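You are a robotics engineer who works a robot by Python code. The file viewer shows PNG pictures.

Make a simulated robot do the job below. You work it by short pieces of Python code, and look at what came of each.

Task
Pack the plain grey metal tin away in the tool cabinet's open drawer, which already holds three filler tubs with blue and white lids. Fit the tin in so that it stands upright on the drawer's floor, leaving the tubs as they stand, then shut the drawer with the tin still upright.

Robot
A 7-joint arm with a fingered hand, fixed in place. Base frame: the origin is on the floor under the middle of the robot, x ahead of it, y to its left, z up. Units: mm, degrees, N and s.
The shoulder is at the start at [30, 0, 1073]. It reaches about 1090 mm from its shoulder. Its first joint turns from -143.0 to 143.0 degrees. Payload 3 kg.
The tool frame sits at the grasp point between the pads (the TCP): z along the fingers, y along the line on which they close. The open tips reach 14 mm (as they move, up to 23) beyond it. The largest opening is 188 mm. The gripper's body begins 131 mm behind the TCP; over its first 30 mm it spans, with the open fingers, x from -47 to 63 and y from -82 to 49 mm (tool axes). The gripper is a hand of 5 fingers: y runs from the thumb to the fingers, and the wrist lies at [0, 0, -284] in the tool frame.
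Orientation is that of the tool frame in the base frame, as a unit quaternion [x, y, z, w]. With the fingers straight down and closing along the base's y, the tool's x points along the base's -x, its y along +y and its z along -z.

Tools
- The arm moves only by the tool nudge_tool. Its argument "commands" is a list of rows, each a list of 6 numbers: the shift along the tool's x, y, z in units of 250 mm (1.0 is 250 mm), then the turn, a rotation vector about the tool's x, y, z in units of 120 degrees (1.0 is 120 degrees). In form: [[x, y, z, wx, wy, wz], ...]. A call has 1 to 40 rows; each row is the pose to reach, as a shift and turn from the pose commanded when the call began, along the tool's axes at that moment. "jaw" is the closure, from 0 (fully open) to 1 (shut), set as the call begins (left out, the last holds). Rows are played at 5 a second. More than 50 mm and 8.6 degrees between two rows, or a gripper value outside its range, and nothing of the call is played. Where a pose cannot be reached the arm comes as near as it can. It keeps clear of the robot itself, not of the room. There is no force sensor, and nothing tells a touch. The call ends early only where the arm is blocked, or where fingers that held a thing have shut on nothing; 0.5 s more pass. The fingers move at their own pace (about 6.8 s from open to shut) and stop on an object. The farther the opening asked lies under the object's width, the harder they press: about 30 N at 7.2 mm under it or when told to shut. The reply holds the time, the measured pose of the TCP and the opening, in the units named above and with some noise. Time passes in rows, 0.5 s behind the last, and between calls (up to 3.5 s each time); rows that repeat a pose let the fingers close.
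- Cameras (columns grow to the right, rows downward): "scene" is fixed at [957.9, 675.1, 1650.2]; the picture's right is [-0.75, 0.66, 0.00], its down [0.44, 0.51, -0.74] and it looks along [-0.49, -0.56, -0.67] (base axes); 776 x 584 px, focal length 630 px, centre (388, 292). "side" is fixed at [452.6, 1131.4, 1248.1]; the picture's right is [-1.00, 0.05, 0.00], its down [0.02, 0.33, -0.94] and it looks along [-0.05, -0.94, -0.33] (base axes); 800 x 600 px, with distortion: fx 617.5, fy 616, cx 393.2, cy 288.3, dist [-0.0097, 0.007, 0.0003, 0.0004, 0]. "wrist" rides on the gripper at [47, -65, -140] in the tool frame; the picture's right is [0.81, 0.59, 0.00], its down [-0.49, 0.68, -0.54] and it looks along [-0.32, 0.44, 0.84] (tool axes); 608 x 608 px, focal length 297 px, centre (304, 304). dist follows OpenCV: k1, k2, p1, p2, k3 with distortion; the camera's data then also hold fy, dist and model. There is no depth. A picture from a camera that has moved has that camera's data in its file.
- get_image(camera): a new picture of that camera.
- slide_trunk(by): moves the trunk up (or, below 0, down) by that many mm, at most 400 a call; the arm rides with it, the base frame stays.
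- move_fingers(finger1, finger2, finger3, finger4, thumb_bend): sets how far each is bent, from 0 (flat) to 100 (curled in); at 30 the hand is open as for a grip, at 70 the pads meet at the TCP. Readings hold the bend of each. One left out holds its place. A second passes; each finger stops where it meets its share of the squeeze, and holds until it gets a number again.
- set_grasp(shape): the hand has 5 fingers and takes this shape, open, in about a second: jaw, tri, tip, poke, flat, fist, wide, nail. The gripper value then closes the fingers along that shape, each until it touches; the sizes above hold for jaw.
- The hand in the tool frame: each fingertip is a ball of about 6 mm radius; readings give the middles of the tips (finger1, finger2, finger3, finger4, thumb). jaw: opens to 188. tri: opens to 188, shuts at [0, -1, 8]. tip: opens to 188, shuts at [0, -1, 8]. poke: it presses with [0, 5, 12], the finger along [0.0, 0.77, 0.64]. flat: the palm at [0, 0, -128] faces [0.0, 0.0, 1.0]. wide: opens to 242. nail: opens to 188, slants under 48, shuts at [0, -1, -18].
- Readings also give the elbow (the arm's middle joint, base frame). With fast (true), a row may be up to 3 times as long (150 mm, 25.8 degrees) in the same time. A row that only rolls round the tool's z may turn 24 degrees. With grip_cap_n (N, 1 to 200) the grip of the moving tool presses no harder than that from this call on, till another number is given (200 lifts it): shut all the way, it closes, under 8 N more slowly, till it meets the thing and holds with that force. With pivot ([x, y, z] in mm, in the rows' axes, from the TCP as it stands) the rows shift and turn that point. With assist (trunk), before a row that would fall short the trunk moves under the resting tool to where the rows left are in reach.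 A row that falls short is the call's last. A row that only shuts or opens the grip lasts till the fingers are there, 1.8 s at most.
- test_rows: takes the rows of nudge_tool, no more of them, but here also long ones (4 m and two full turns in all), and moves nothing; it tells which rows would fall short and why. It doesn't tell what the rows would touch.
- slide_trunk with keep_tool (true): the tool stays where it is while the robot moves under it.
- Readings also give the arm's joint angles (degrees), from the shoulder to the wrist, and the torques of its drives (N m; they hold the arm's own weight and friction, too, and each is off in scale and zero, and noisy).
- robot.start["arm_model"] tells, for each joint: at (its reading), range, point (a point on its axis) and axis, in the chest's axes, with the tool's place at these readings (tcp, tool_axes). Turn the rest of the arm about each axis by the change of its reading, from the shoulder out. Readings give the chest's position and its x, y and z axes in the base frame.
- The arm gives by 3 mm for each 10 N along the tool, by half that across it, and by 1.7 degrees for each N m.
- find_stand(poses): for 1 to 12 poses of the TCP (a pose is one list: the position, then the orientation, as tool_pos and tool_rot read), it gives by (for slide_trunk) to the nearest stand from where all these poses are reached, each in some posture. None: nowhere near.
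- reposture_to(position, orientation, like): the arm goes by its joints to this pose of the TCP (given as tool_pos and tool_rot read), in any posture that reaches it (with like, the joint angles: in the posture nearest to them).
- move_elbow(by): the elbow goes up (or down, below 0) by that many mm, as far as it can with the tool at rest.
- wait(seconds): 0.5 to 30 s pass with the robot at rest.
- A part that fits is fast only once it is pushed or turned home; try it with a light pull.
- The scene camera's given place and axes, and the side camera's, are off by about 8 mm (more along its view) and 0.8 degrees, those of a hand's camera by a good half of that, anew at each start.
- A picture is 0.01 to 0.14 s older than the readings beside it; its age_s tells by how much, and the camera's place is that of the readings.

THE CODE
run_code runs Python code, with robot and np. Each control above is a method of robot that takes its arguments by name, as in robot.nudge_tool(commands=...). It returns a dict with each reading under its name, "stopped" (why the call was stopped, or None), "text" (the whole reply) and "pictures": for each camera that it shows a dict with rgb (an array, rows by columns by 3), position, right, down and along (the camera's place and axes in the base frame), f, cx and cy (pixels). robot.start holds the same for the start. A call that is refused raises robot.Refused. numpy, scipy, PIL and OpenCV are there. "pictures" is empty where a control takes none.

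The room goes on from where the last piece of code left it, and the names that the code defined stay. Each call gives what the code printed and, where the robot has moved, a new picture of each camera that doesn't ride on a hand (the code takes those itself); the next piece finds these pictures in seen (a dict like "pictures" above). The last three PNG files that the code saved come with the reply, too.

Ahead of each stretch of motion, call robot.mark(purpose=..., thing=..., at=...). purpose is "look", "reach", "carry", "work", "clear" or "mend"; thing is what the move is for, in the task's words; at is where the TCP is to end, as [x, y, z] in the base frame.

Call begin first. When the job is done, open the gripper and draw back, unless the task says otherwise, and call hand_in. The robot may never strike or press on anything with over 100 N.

Request:
begin()

```text
The code runs in /workdir/runs/start0.
t: 0.0
tool_pos: [343.1, 342.9, 1252.0]
tool_rot: [-0.001, 1.0, 0.001, 0.0]
opening: 187.8
shape: jaw
bend: [30.0, 30.0, 30.0, 30.0, 30.0]
fingertips: [[94.3, -30.9, 7.9], [59.2, 81.3, 8.7], [-58.8, 80.2, 7.5], [-95.2, -31.1, 8.0], [0.0, -100.1, 9.6]]
joint angles: [-44.2, 10.3, -1.7, 8.7, 3.2, 38.1, -42.7]
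joint torques: [-0.54, -12.93, -1.18, -3.7, 0.27, -0.21, 0.05]
elbow: [209.0, 193.4, 1546.9]
trunk travel left (down, up): [-181.0, 309.0]
chest position: [0.3, 0.9, 1157.6]
chest axes: [[1.0, 0.0, 0.0], [0.0, 1.0, 0.0], [0.0, 0.0, 1.0]]
at 0 s; pictures: scene, side
```

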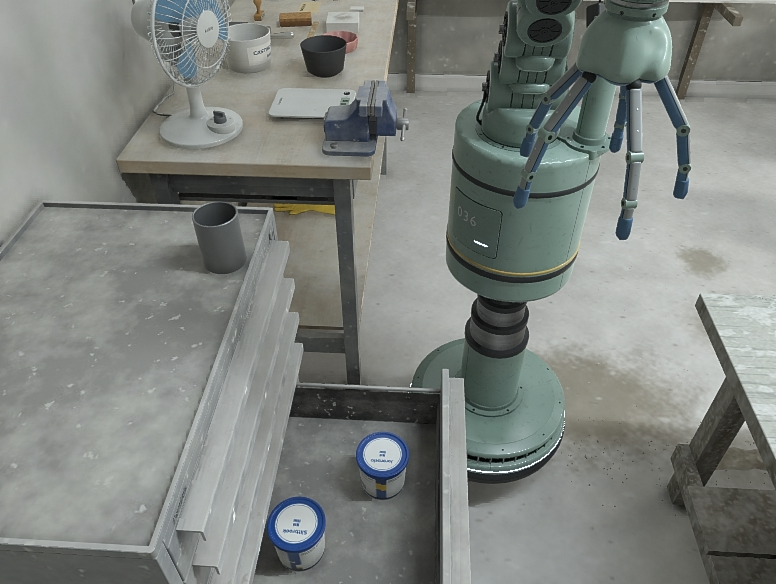

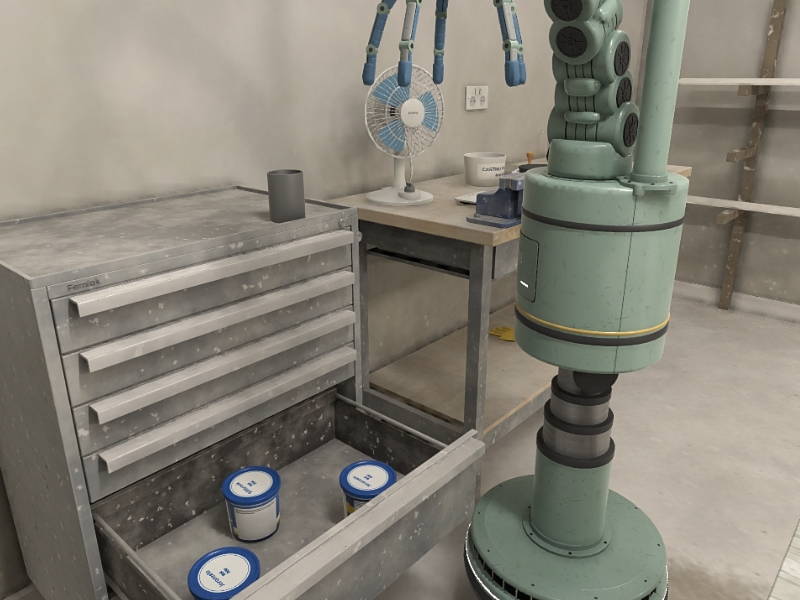

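```python
from PIL import Image
import json
s=robot.start
print(s.keys())
for k,v in s.items():
    if k not in('pictures',): print(k,v)
for c,p in s['pictures'].items():
    print(c,{k:v for k,v in p.items() if k!='rgb'})
w=robot.get_image(camera='wrist')
print(w.keys())
pw=w['pictures']['wrist']
print({k:v for k,v in pw.items() if k!='rgb'})
Image.fromarray(pw['rgb']).resize((1216,1216),Image.LANCZOS).save('w0.png')
for c in('scene','side'):
    im=Image.fromarray(s['pictures'][c]['rgb']); im.resize((im.width*2,im.height*2),Image.LANCZOS).save(c+'0.png')
```

```text
dict_keys(['stopped', 'text', 't', 'tool_pos', 'tool_rot', 'opening', 'shape', 'bend', 'fingertips', 'joint angles', 'joint torques', 'elbow', 'trunk travel left (down, up)', 'chest position', 'chest axes', 'pictures', 'arm_model'])
stopped None
text t: 0.0
tool_pos: [343.1, 342.9, 1252.0]
tool_rot: [-0.001, 1.0, 0.001, 0.0]
opening: 187.8
shape: jaw
bend: [30.0, 30.0, 30.0, 30.0, 30.0]
fingertips: [[94.3, -30.9, 7.9], [59.2, 81.3, 8.7], [-58.8, 80.2, 7.5], [-95.2, -31.1, 8.0], [0.0, -100.1, 9.6]]
joint angles: [-44.2, 10.3, -1.7, 8.7, 3.2, 38.1, -42.7]
joint torques: [-0.54, -12.93, -1.18, -3.7, 0.27, -0.21, 0.05]
elbow: [209.0, 193.4, 1546.9]
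trunk travel left (down, up): [-181.0, 309.0]
chest position: [0.3, 0.9, 1157.6]
chest axes: [[1.0, 0.0, 0.0], [0.0, 1.0, 0.0], [0.0, 0.0, 1.0]]
t 0.0
tool_pos [343.1, 342.9, 1252.0]
tool_rot [-0.001, 1.0, 0.001, 0.0]
opening 187.8
shape jaw
bend [30.0, 30.0, 30.0, 30.0, 30.0]
fingertips [[94.3, -30.9, 7.9], [59.2, 81.3, 8.7], [-58.8, 80.2, 7.5], [-95.2, -31.1, 8.0], [0.0, -100.1, 9.6]]
joint angles [-44.2, 10.3, -1.7, 8.7, 3.2, 38.1, -42.7]
joint torques [-0.54, -12.93, -1.18, -3.7, 0.27, -0.21, 0.05]
elbow [209.0, 193.4, 1546.9]
trunk travel left (down, up) [-181.0, 309.0]
chest position [0.3, 0.9, 1157.6]
chest axes [[1.0, 0.0, 0.0], [0.0, 1.0, 0.0], [0.0, 0.0, 1.0]]
arm_model {'at': [-44.18, 10.35, -1.72, 8.66, 3.24, 38.09, -42.71], 'range': [[-141.0, 141.0], [-24.0, 37.0], [-36.0, 36.0], [-17.0, 37.0], [-164.0, 164.0], [-39.0, 39.0], [-172.0, 172.0]], 'point': [[30.0, 0.0, -85.0], [53.2, 22.5, 116.3], [96.7, 67.4, 220.2], [205.9, 193.0, 391.6], [243.4, 233.6, 416.5], [343.5, 342.1, 377.5], [343.5, 342.1, 317.5]], 'axis': [[0.0, 0.0, -1.0], [-2.0907, 2.1515, 0.0], [1.2289, 1.1942, -1.0313], [-2.8716, 2.777, -0.2062], [0.6184, 0.67, 0.4107], [-2.2045, 2.0348, 0.0], [-0.0003, -0.0003, -1.0]], 'slides': [False, False, False, False, False, False, False], 'tcp': [343.4, 342.0, 93.6], 'tool_axes': [[-1.0, 0.0, 0.0003], [0.0, 1.0, -0.0003], [-0.0003, -0.0003, -1.0]]}
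scene {'position': array([ 957.9,  675.1, 1650.2]), 'right': array([-0.7545,  0.6563,  0.    ]), 'down': array([ 0.4401,  0.5059, -0.7419]), 'along': array([-0.4869, -0.5597, -0.6706]), 'f': 630.5, 'cx': 388.0, 'cy': 292.0, 'age_s': 0.106}
wrist {'position': array([ 296.8,  277.6, 1392. ]), 'right': array([-8.090e-01,  5.878e-01,  4.000e-04]), 'down': array([0.4934, 0.6787, 0.544 ]), 'along': array([ 0.3195,  0.4403, -0.8391]), 'f': 297.4, 'cx': 304.0, 'cy': 304.0, 'age_s': 0.044}
side {'position': array([ 452.6, 1131.4, 1248.1]), 'right': array([-0.9987,  0.0514,  0.    ]), 'down': array([ 0.0172,  0.3332, -0.9427]), 'along': array([-0.0485, -0.9414, -0.3337]), 'f': 617.5, 'cx': 393.2, 'cy': 288.3, 'fy': 616.0, 'dist': array([-0.0097,  0.007 ,  0.0003,  0.0004,  0.    ]), 'model': 'radial', 'age_s': 0.099}
dict_keys(['stopped', 'text', 'taken', 'pictures'])
{'position': array([ 296.8,  277.6, 1392. ]), 'right': array([-8.090e-01,  5.878e-01,  4.000e-04]), 'down': array([0.4934, 0.6787, 0.544 ]), 'along': array([ 0.3195,  0.4403, -0.8391]), 'f': 297.4, 'cx': 304.0, 'cy': 304.0, 'age_s': 0.044}
at 0 s; pictures: w0.png, scene0.png, side0.png
```

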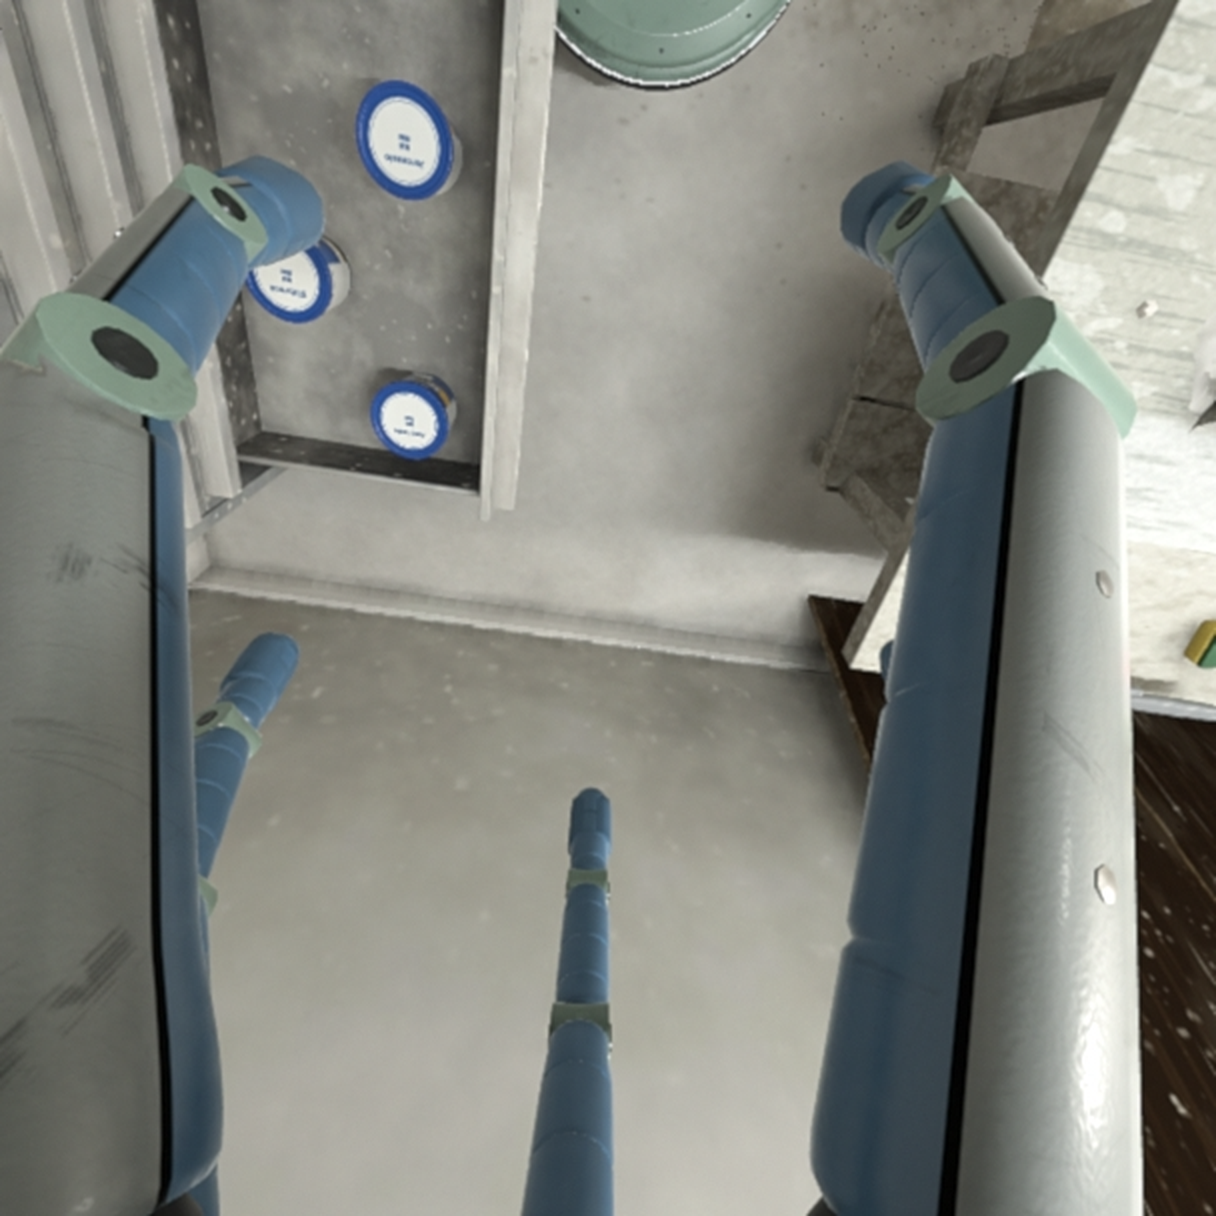

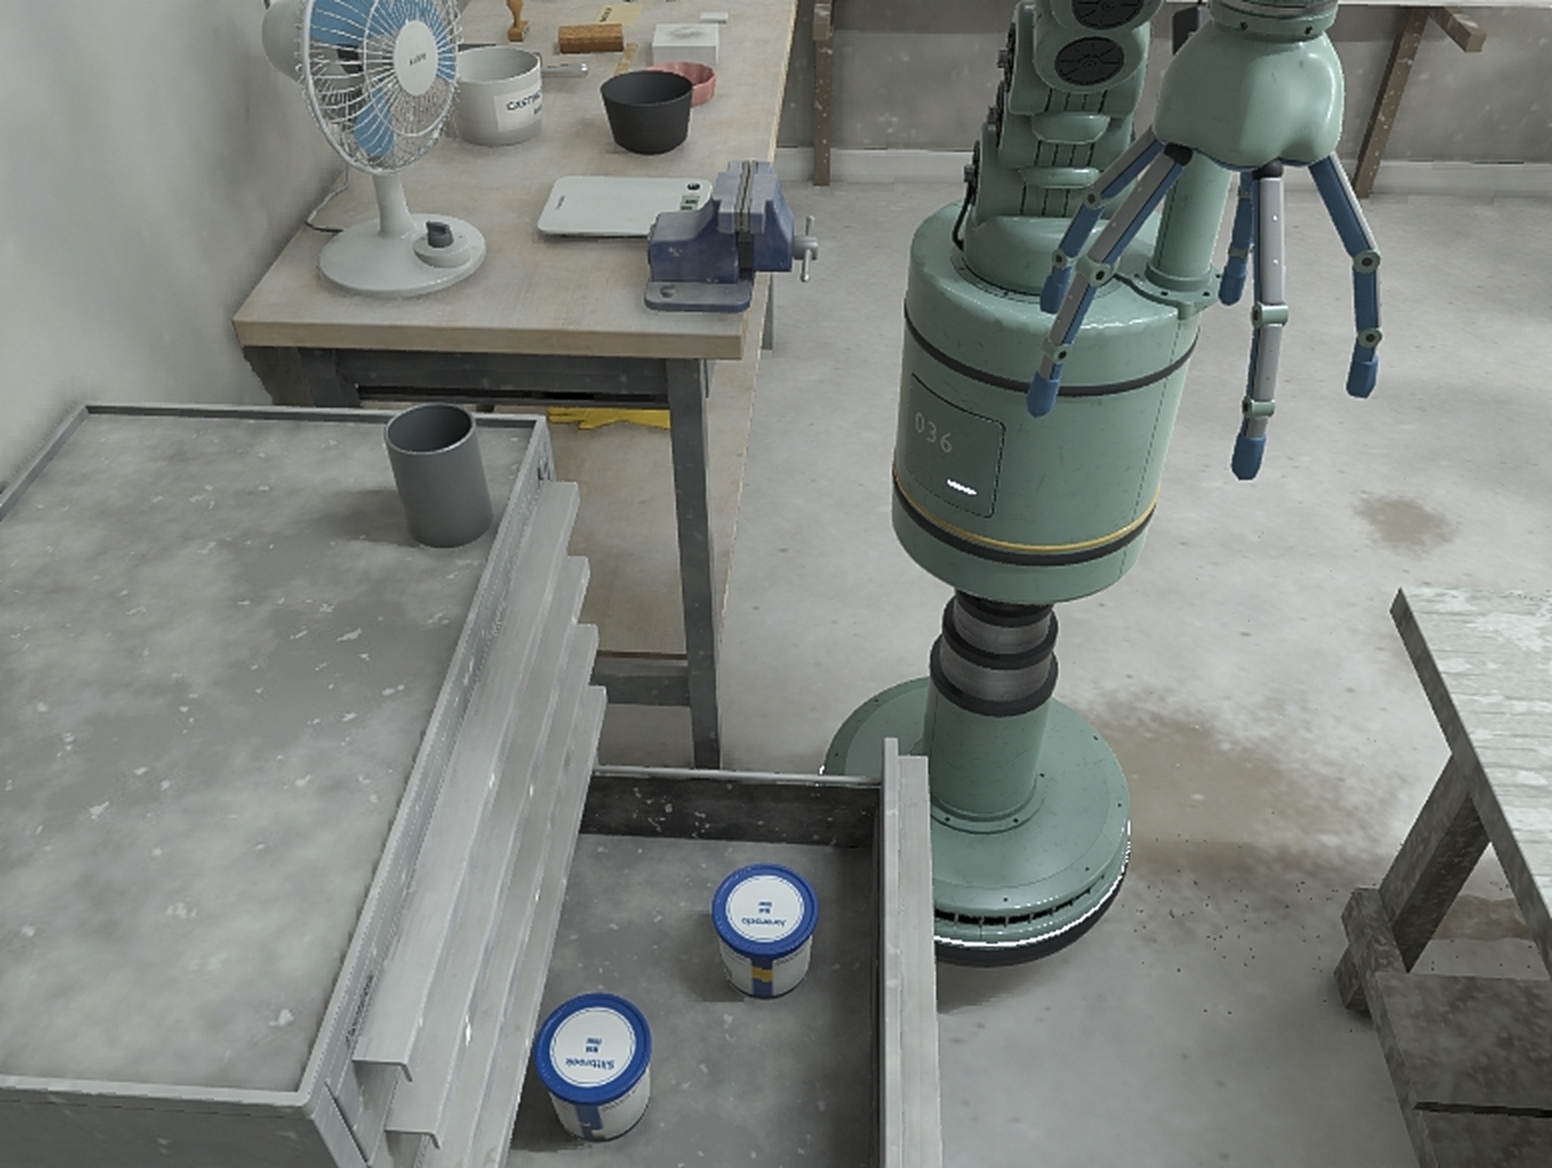

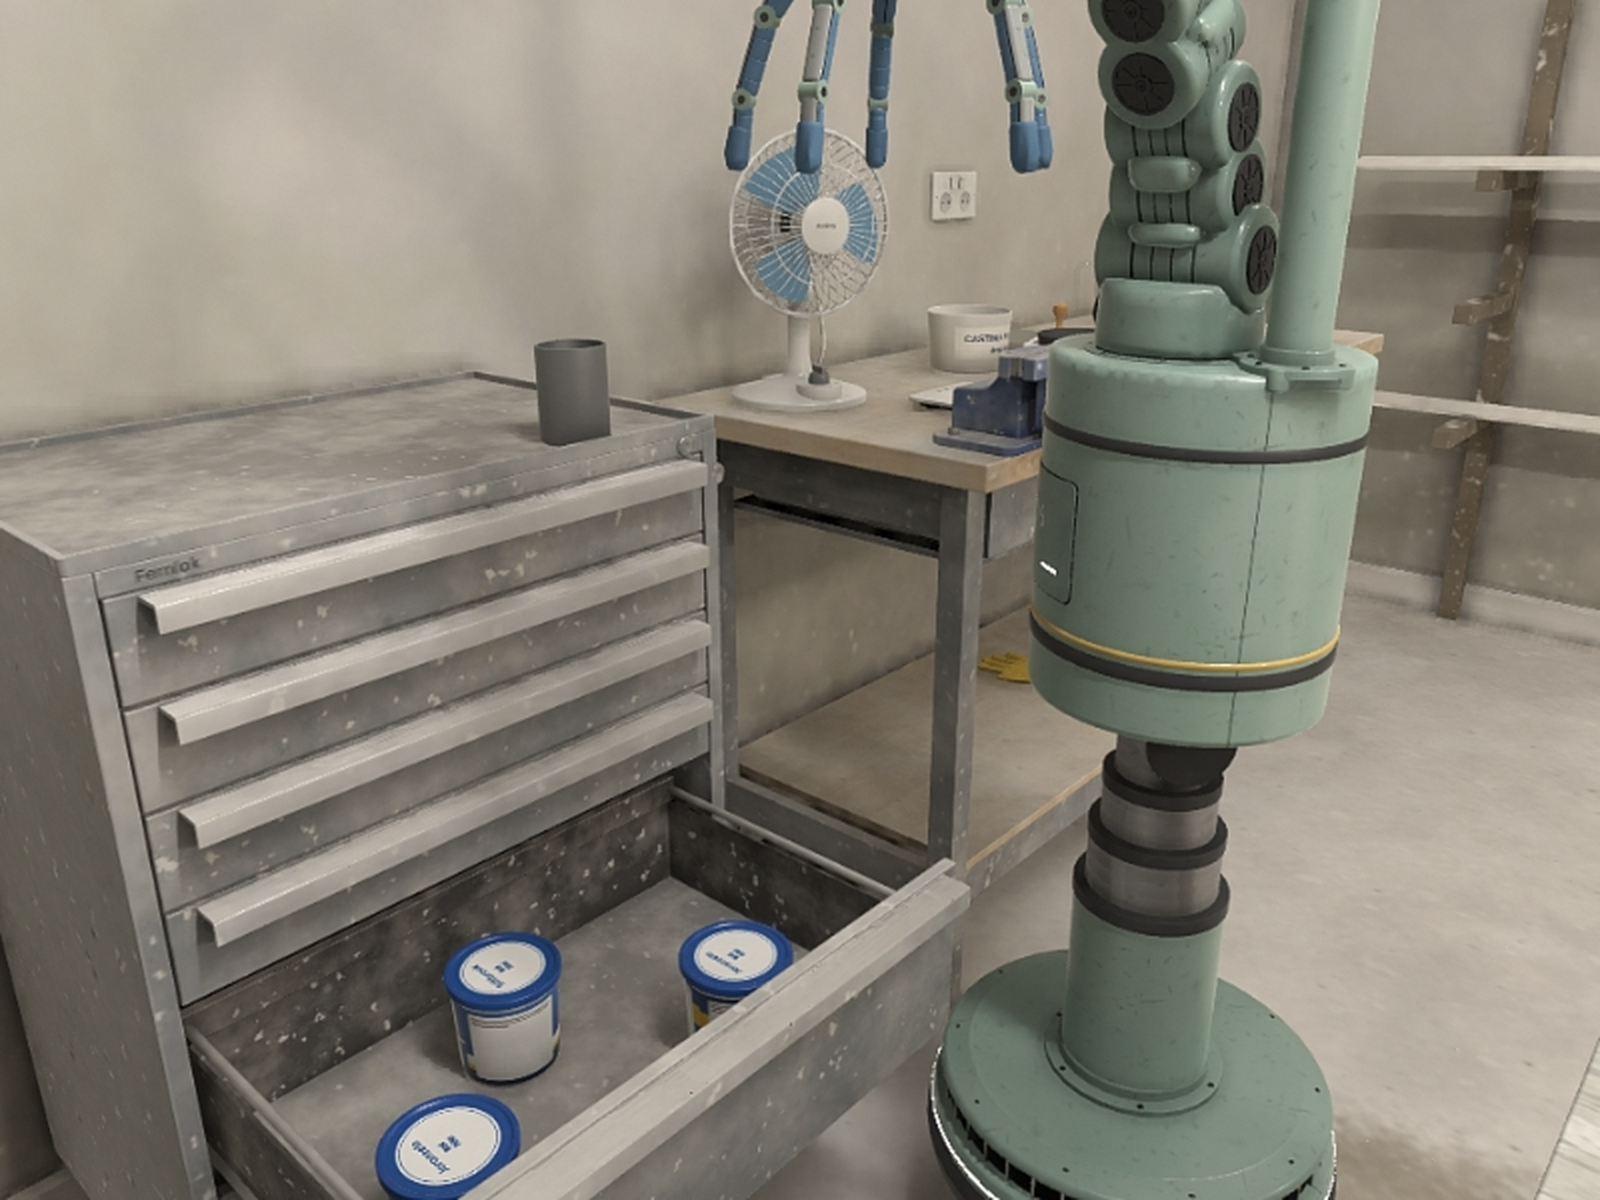

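```python
import cv2
from PIL import ImageDraw
from scipy.spatial.transform import Rotation as Rot
from scipy.optimize import least_squares
P0={'scene':s['pictures']['scene'],'side':s['pictures']['side'],'wrist':pw}
def ray(p,u,v):
    fx=p['f'];fy=p.get('fy',fx)
    if p.get('dist') is not None:
        K=np.array([[fx,0,p['cx']],[0,fy,p['cy']],[0,0,1]])
        x,y=cv2.undistortPoints(np.array([[[u,v]]],float),K,np.array(p['dist']))[0,0]
    else: x,y=(u-p['cx'])/fx,(v-p['cy'])/fy
    d=np.array(p['along'])+x*np.array(p['right'])+y*np.array(p['down'])
    return np.array(p['position'],float),d/np.linalg.norm(d)
def proj(p,X):
    X=np.atleast_2d(np.array(X,float))-p['position']
    z=X@p['along'];x=X@p['right']/z;y=X@p['down']/z
    if p.get('dist') is not None:
        k1,k2,p1,p2,k3=p['dist'];r2=x*x+y*y;k=1+k1*r2+k2*r2*r2+k3*r2**3
        x,y=x*k+2*p1*x*y+p2*(r2+2*x*x),y*k+p1*(r2+2*y*y)+2*p2*x*y
    return np.c_[p['cx']+p['f']*x,p['cy']+p.get('fy',p['f'])*y]
def tri(obs):
    A=np.zeros((3,3));b=np.zeros(3);R=[]
    for p,u,v in obs:
        o,d=ray(p,u,v);M=np.eye(3)-np.outer(d,d);A+=M;b+=M@o;R.append((o,d))
    X=np.linalg.solve(A,b)
    return X.round(1),[round(float(np.linalg.norm(np.cross(X-o,d))),1) for o,d in R]
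def atz(p,u,v,z):
    o,d=ray(p,u,v);return (o+d*(z-o[2])/d[2]).round(1)
def crop(p,box,k,name,step=10,pts=None):
    im=Image.fromarray(p['rgb']).crop(box);im=im.resize((im.width*k,im.height*k),Image.BICUBIC)
    d=ImageDraw.Draw(im)
    for u in range((box[0]+step-1)//step*step,box[2],step):
        x=(u-box[0]+.5)*k;d.line([x,0,x,8],fill='red');d.text((x+2,8),str(u),fill='red')
    for v in range((box[1]+step-1)//step*step,box[3],step):
        y=(v-box[1]+.5)*k;d.line([0,y,8,y],fill='red');d.text((10,y-5),str(v),fill='red')
    if pts is not None:
        for u,v in pts:
            x=(u-box[0]+.5)*k;y=(v-box[1]+.5)*k;d.ellipse([x-1.5,y-1.5,x+1.5,y+1.5],fill='red')
    im.save(name)
crop(P0['scene'],(170,185,300,290),8,'a.png')
crop(P0['side'],(250,155,380,260),8,'b.png')
```

```text
at 0 s; pictures: a.png, b.png
```

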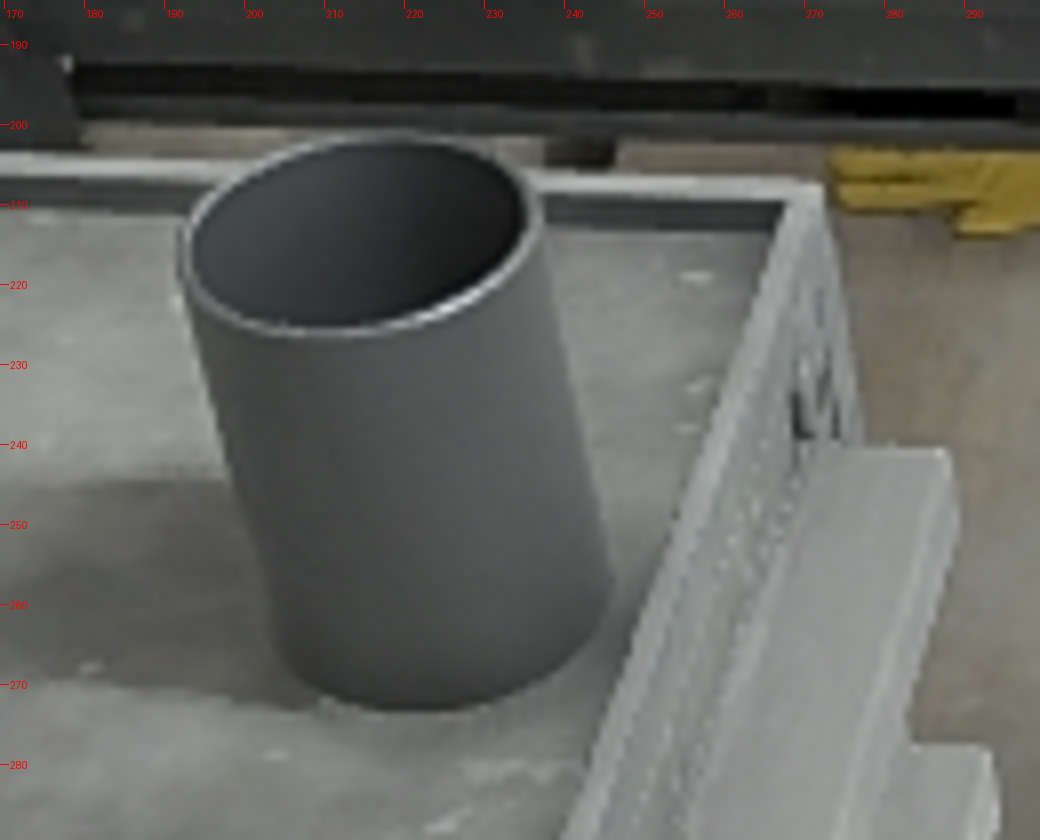

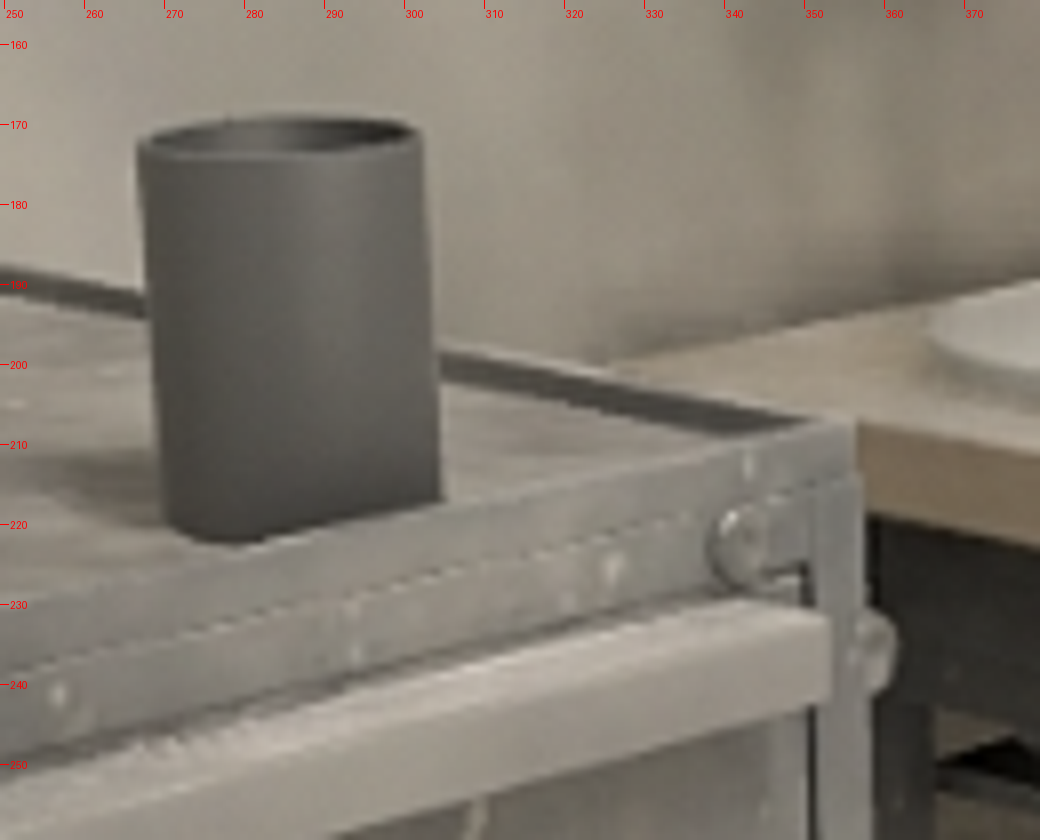

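```python
sc,sd,w0=P0['scene'],P0['side'],P0['wrist']
print('tin top',tri([(sc,214.4,213.7),(sd,284.3,171.7)]))
print('cab corner',tri([(sc,272,207.3),(sd,356,207.3)]))
crop(sc,(240,350,490,584),5,'a.png')
crop(sd,(280,370,500,540),6,'b.png')
crop(sd,(60,440,300,600),6,'c.png')
```

```text
tin top (array([ 611.4, -158.1, 1050.5]), [0.4, 0.4])
cab corner (array([ 465.4, -230.2,  959.4]), [0.2, 0.2])
at 0 s; pictures: a.png, b.png, c.png
```

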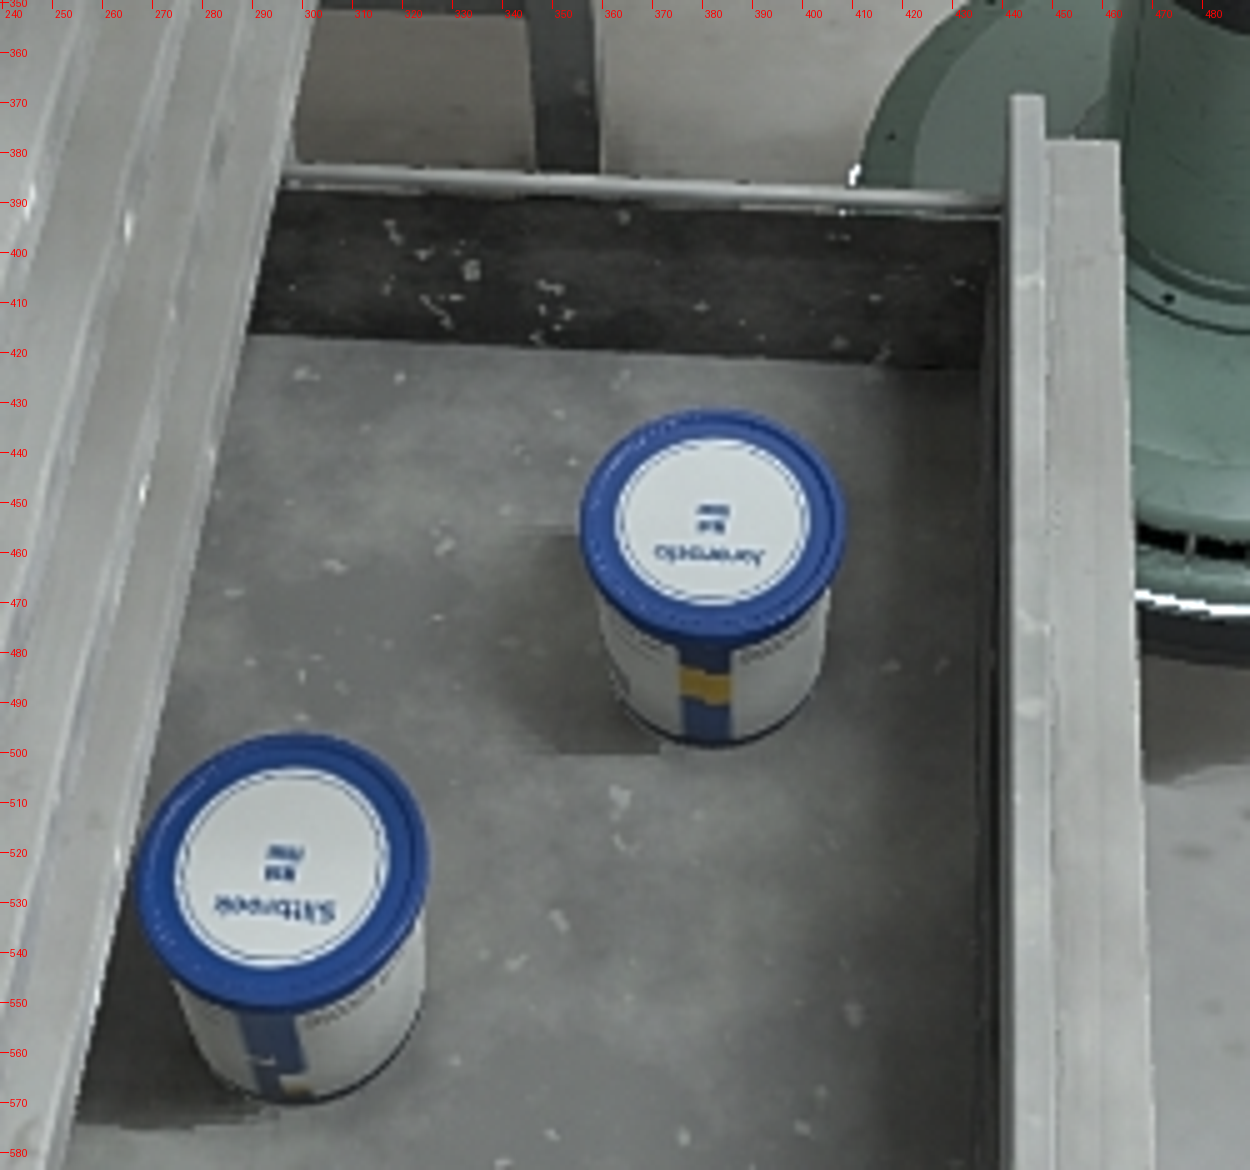

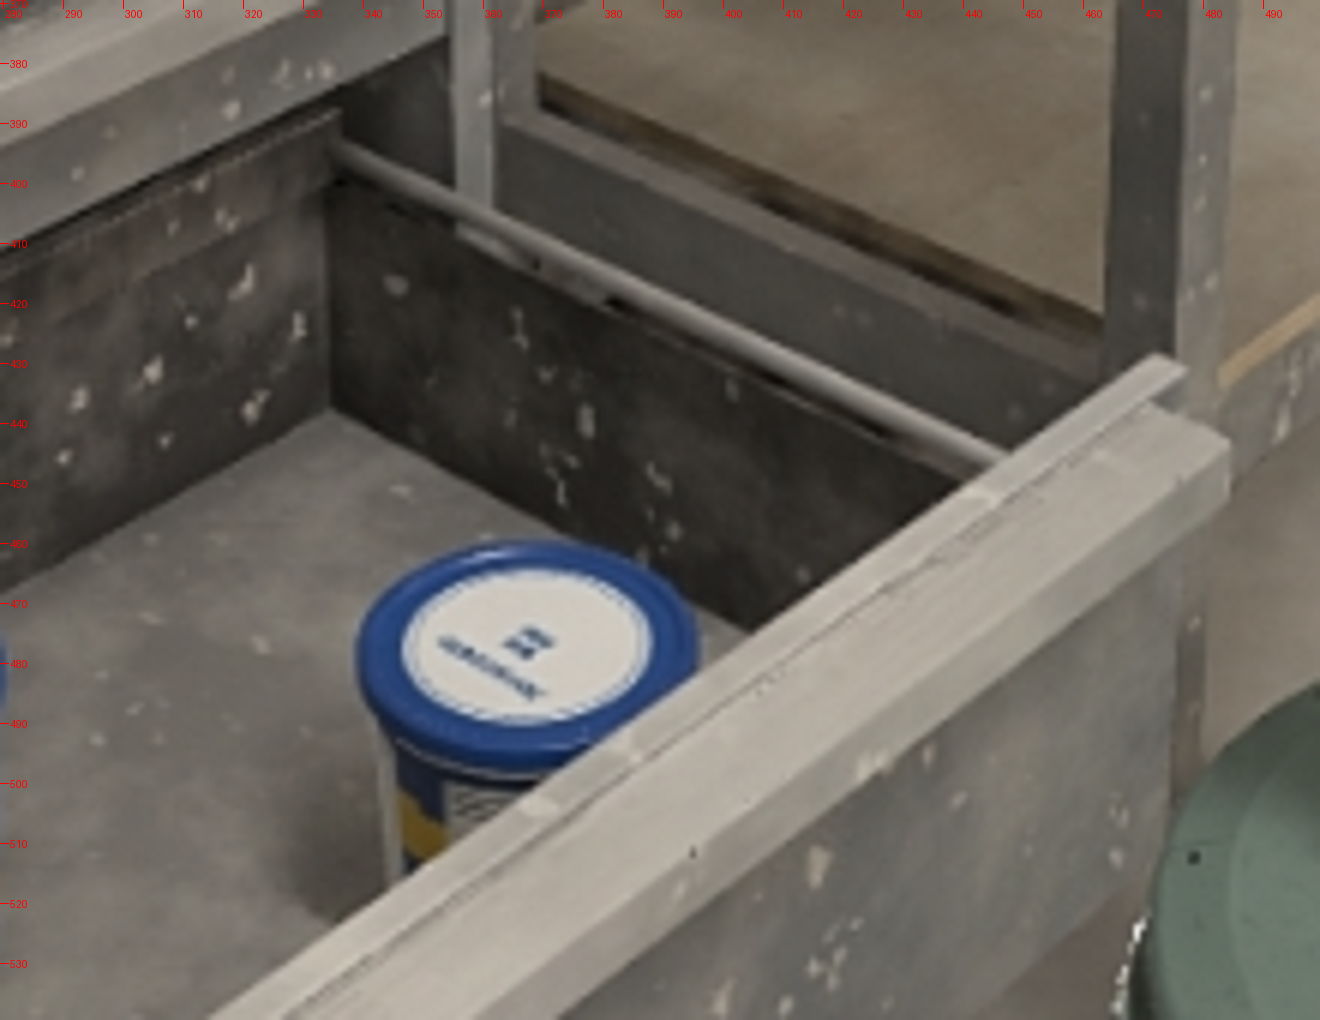

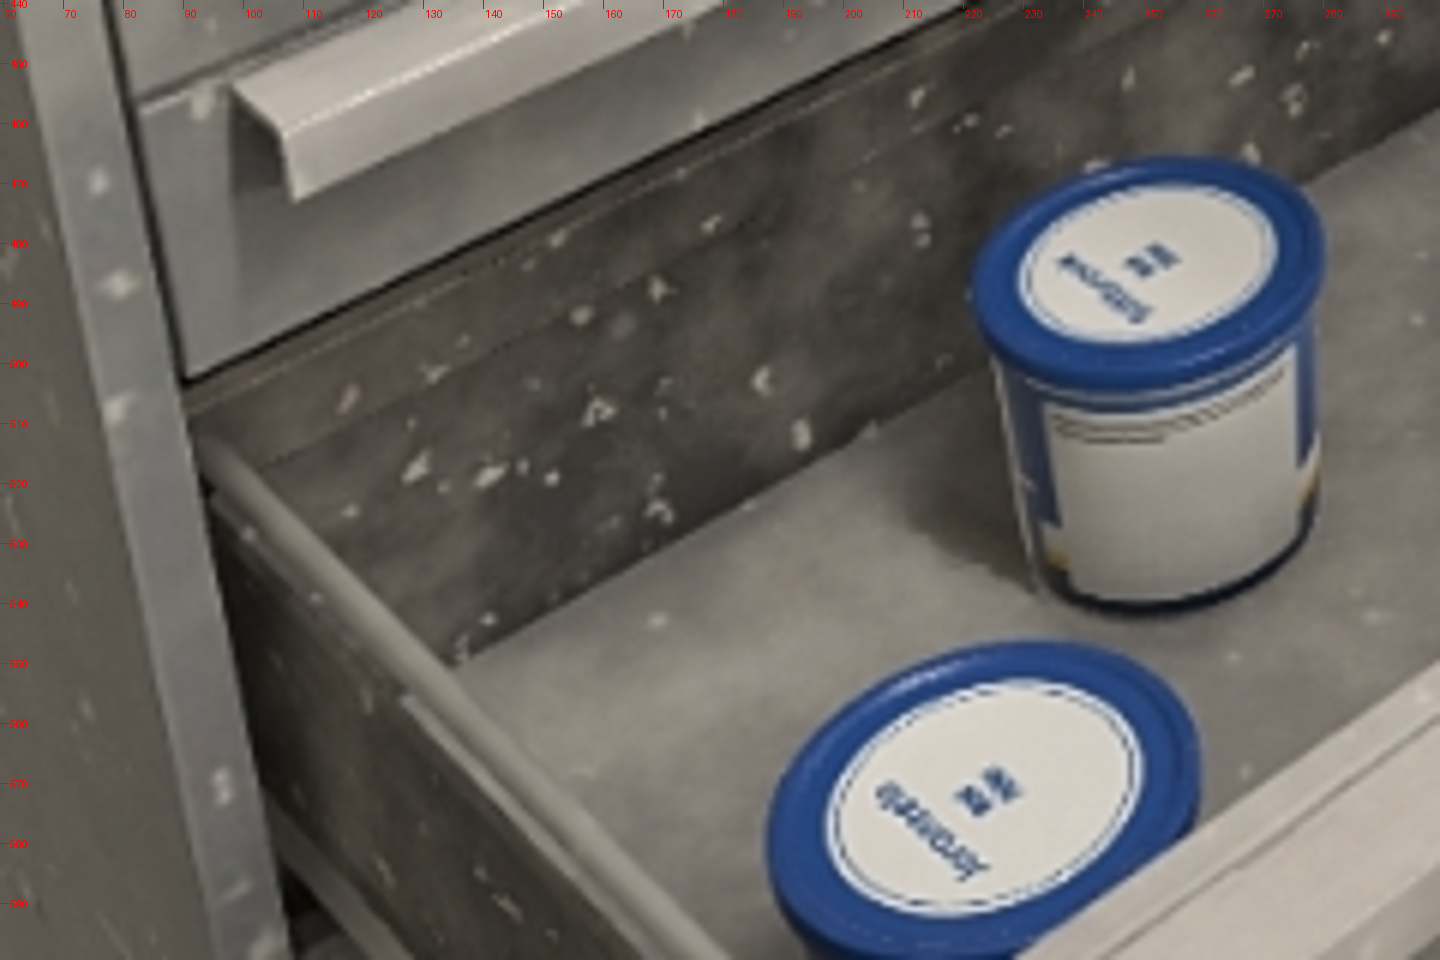

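```python
crop(w0,(70,0,300,280),5,'a.png')
crop(sc,(490,100,710,260),6,'b.png')
crop(sd,(340,0,550,110),6,'c.png')
```

```text
at 0 s; pictures: a.png, b.png, c.png
```

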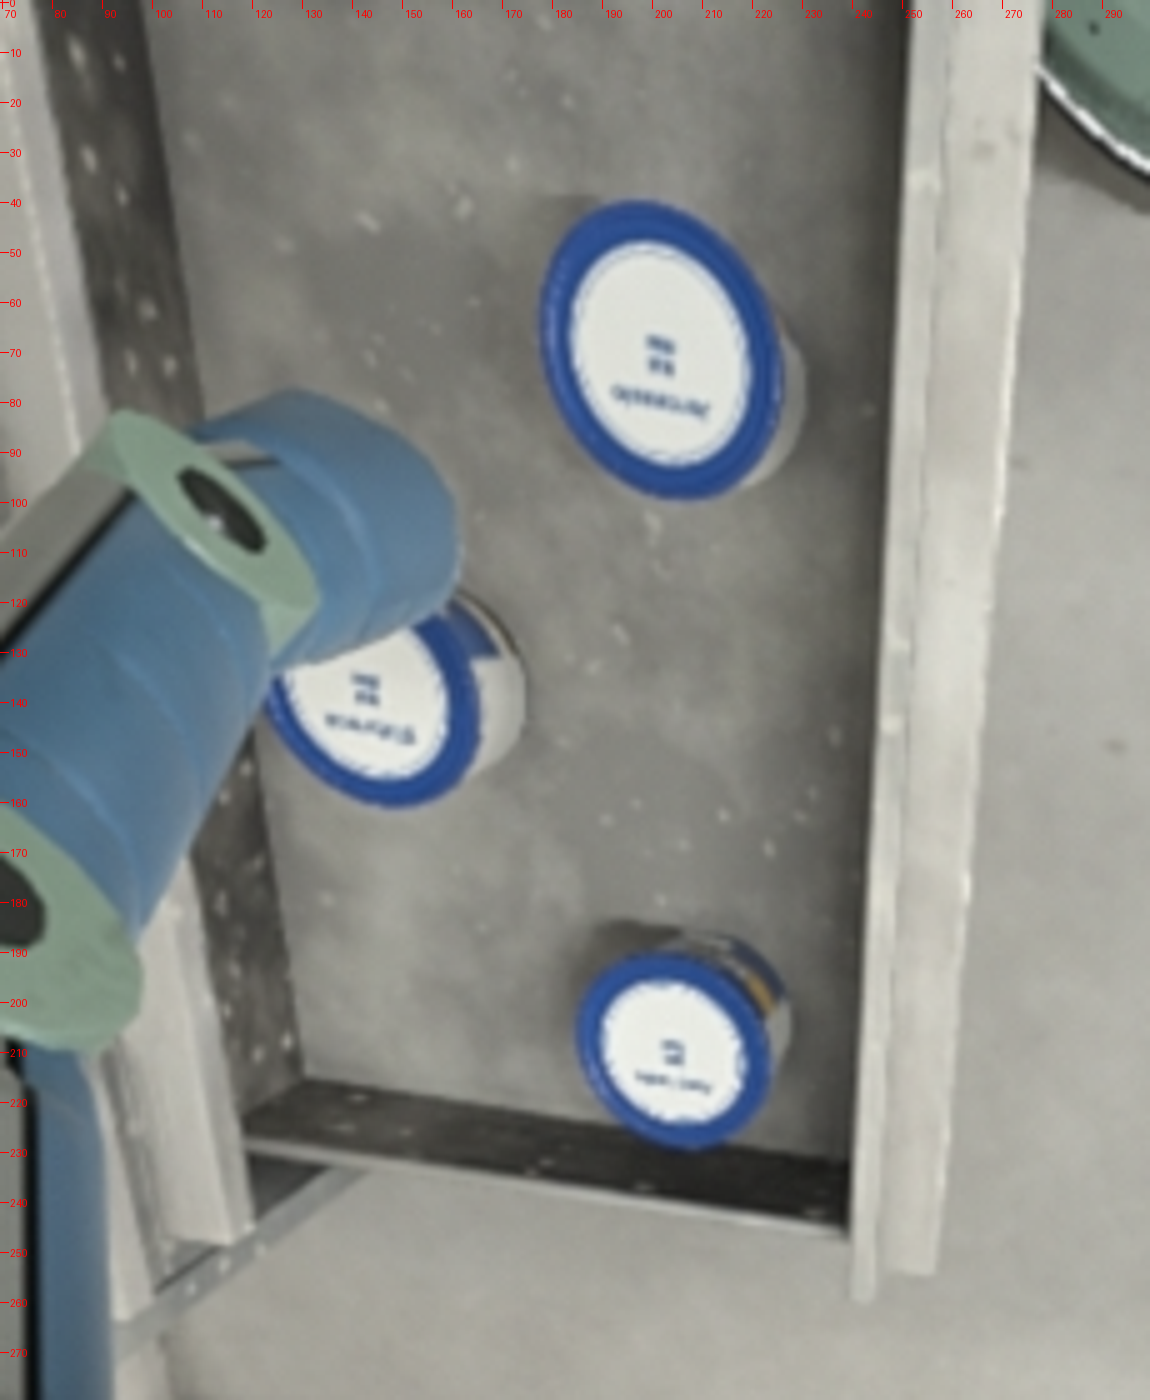

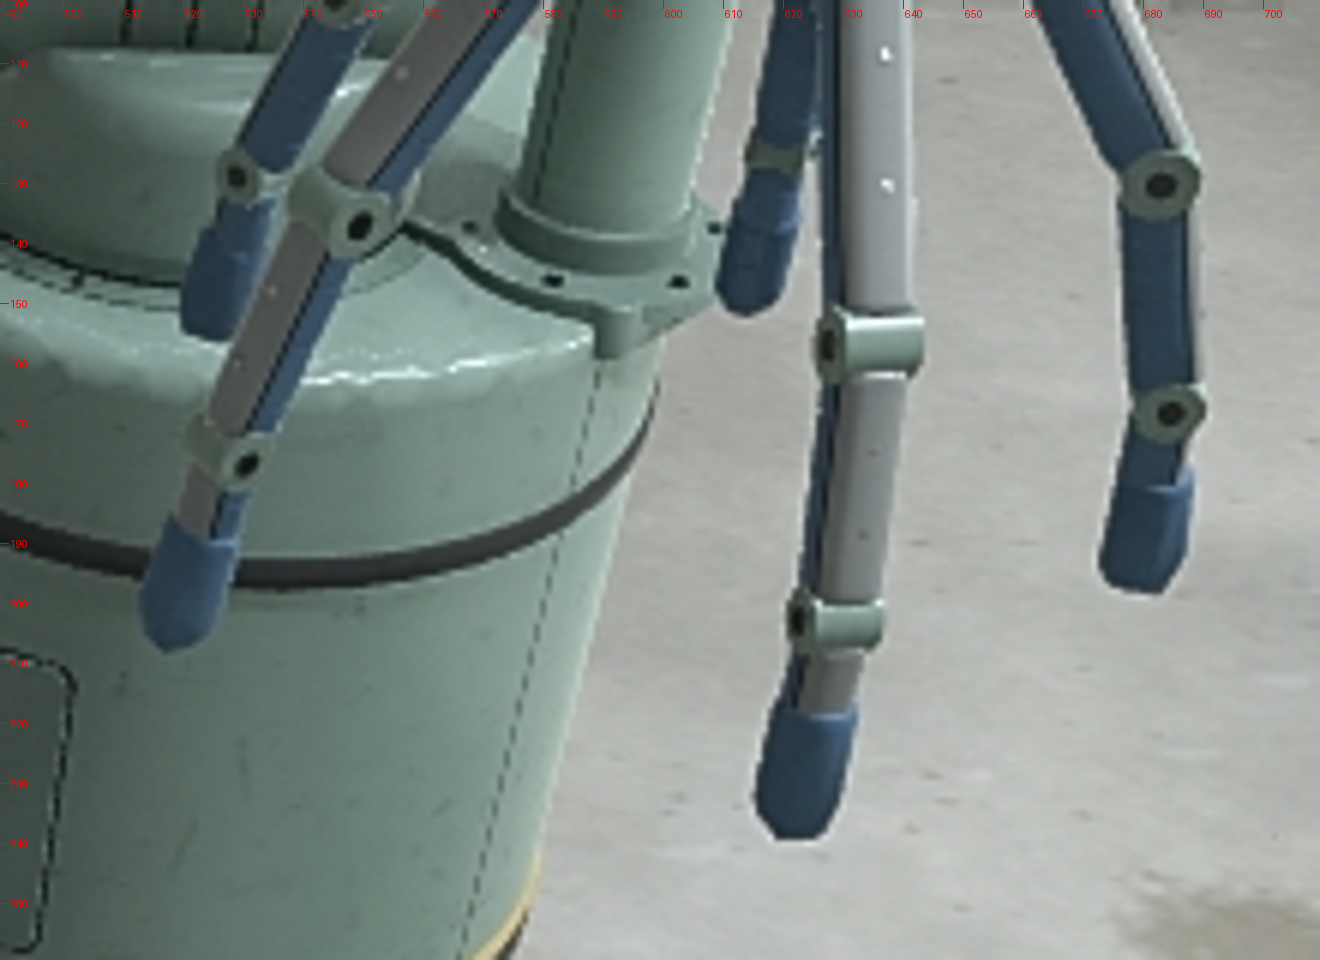

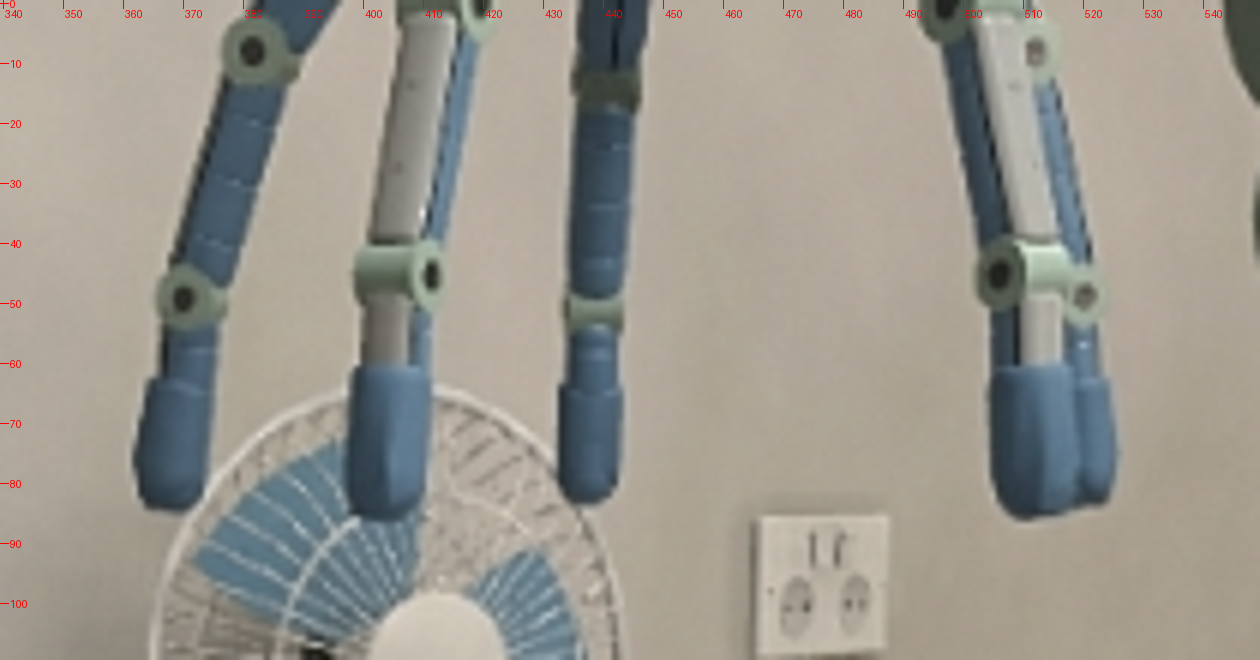

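```python
def pose(r): return np.array(r['tool_pos'],float),Rot.from_quat(r['tool_rot'])
p0,R0=pose(s)
tips0=p0+R0.apply(np.array([[95,-31,8],[59,81,8],[-59,81,8],[-95,-31,8],[0,-100,8]]))
known=[('scene',tips0[0],(614,147)),('scene',tips0[1],(680,193)),('scene',tips0[2],(623.5,233)),('scene',tips0[3],(520,202)),('scene',tips0[4],(525.5,151.5)),
('side',tips0[3],(367.5,79.5)),('side',tips0[2],(403.5,80.8)),('side',tips0[4],(437.5,79)),('side',tips0[1],(511,80.5)),('side',tips0[0],(520,79))]
for c,X,uv in known: print(c,proj(P0[c],X)[0].round(1),uv)
pts={'A':{'scene':(381.8,453.6),'side':(367.4,477.2),'wrist':(201.8,70.6)},
'B':{'scene':(296.2,522.6),'side':(250.8,483),'wrist':(142.6,137.5)},
'C':{'side':(223.5,572),'wrist':(204.2,210)},
'fin':{'scene':(441.7,368.7),'side':(472.2,428.3)},
'fout':{'scene':(448.3,368.8),'side':(477.3,431)},
'hnd':{'scene':(463,377.8),'side':(484.3,443)},
'sp1':{'scene':(306.5,462.7),'wrist':(143,43.7),'side':(323,477)},
'sp2':{'scene':(328.3,458.5),'wrist':(162.3,40.8)},
'sp3':{'scene':(351.3,533.5),'wrist':(193.6,126)},
'sp4':{'scene':(376.3,577),'wrist':(214.3,162.5)},
'sp5':{'scene':(300.5,424.3),'side':(346.3,451)},
'spf':{'scene':(445,491),'wrist':(248,144.3),'side':(369.5,504)},
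'tin':{'scene':(214.4,213.7),'side':(284.3,171.7)},
'cab':{'scene':(272,207.3),'side':(356,207.3)},
'cab2':{'scene':(153,551.5),'side':(30,279)},
}
for k,o in pts.items(): print(k,tri([(P0[c],*uv) for c,uv in o.items()]))
def adj(p,x):
    q=dict(p);R=Rot.from_rotvec(np.radians(x[3:6]));q['position']=p['position']+x[:3]
    for a in('right','down','along'): q[a]=R.apply(p[a])
    return q
def BA(cams,pts,known):
    cn=list(cams);pn=list(pts)
    X0=np.concatenate([tri([(cams[c],*uv) for c,uv in pts[k].items()])[0] for k in pn])
    def res(x):
        C={c:adj(cams[c],x[6*i:6*i+6]) for i,c in enumerate(cn)};r=[]
        for i,c in enumerate(cn):
            k=1 if c in('scene','side') else .55
            r+=list(x[6*i:6*i+3]/(5*k))+list(x[6*i+3:6*i+6]/(.5*k))
        for c,X,uv in known: r+=list((proj(C[c],X)[0]-uv)/1.5)
        X=x[6*len(cn):].reshape(-1,3)
        for j,k in enumerate(pn):
            for c,uv in pts[k].items(): r+=list((proj(C[c],X[j])[0]-uv)/.5)
        return np.array(r)
    o=least_squares(res,np.r_[np.zeros(6*len(cn)),X0],loss='soft_l1')
    print('cost',o.cost,o.x[:6*len(cn)].reshape(-1,6).round(2))
    return {c:adj(cams[c],o.x[6*i:6*i+6]) for i,c in enumerate(cn)},dict(zip(pn,o.x[6*len(cn):].reshape(-1,3).round(1))),o.x[:6*len(cn)].reshape(-1,6)
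C,X,dx=BA(P0,pts,known)
for k in X: print(k,X[k],tri([(C[c],*uv) for c,uv in pts[k].items()])[1])
```

```text
scene [616.  142.5] (614, 147)
scene [680.3 187.8] (680, 193)
scene [622.9 227. ] (623.5, 233)
scene [521.2 196. ] (520, 202)
scene [527.5 146.6] (525.5, 151.5)
side [371.1  74.1] (367.5, 79.5)
side [406.3  74.4] (403.5, 80.8)
side [439.7  73.9] (437.5, 79)
side [513.8  74.4] (511, 80.5)
side [520.9  74.1] (520, 79)
A (array([450.6,  64.8, 457.5]), [5.1, 0.7, 4.5])
B (array([686.7,  73.3, 459.2]), [7.0, 0.1, 6.9])
C (array([696.8, 304.2, 456.3]), [2.4, 2.4])
fin (array([233.1,  31.7, 545.2]), [1.8, 1.8])
fout (array([223.9,  43.3, 546.6]), [0.8, 0.8])
hnd (array([216.7,  83.2, 544.2]), [0.4, 0.4])
sp1 (array([554.1, -91.8, 345.8]), [6.4, 5.7, 0.9])
sp2 (array([507.7, -67.1, 342.8]), [5.2, 5.2])
sp3 (array([585.2, 117.7, 346.7]), [5.8, 5.8])
sp4 (array([606. , 225.9, 349.7]), [5.8, 5.8])
sp5 (array([ 502.6, -178.9,  356.1]), [1.4, 1.4])
spf (array([449.5, 254.7, 543.4]), [3.6, 4.0, 1.3])
tin (array([ 611.4, -158.1, 1050.5]), [0.4, 0.4])
cab (array([ 465.4, -230.2,  959.4]), [0.2, 0.2])
cab2 (array([939.8, 253. , 960.4]), [1.0, 1.0])
cost 6.528946448154299 [[-2.31 -4.44  1.65 -0.31  0.06 -0.34]
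 [-0.22 -2.19  1.77 -0.35 -0.07 -0.21]
 [-0.98  0.55 -0.49  0.11  0.11  0.38]]
A [447.6  68.  474.1] [0.2, 0.1, 0.2]
B [680.8  76.4 476. ] [0.8, 0.5, 0.7]
C [688.8 308.4 473.5] [0.2, 0.2]
fin [229.7  28.6 555.8] [1.0, 1.0]
fout [220.7  40.3 557. ] [0.0, 0.0]
hnd [213.6  80.  554.3] [0.3, 0.3]
sp1 [549.8 -85.4 366.6] [0.2, 0.1, 0.1]
sp2 [504.3 -60.2 366.3] [0.3, 0.3]
sp3 [580.4 120.1 365.8] [0.0, 0.0]
sp4 [600.8 226.3 366.6] [0.0, 0.0]
sp5 [ 497.6 -182.   370.1] [0.2, 0.2]
spf [446.4 254.5 556.1] [0.6, 0.6, 0.8]
tin [ 606.1 -157.8 1061.1] [0.2, 0.2]
cab [ 460.4 -229.7  970.7] [0.6, 0.6]
cab2 [935.1 248.4 969. ] [0.1, 0.1]
at 0 s; pictures: none, as the robot has not moved
```

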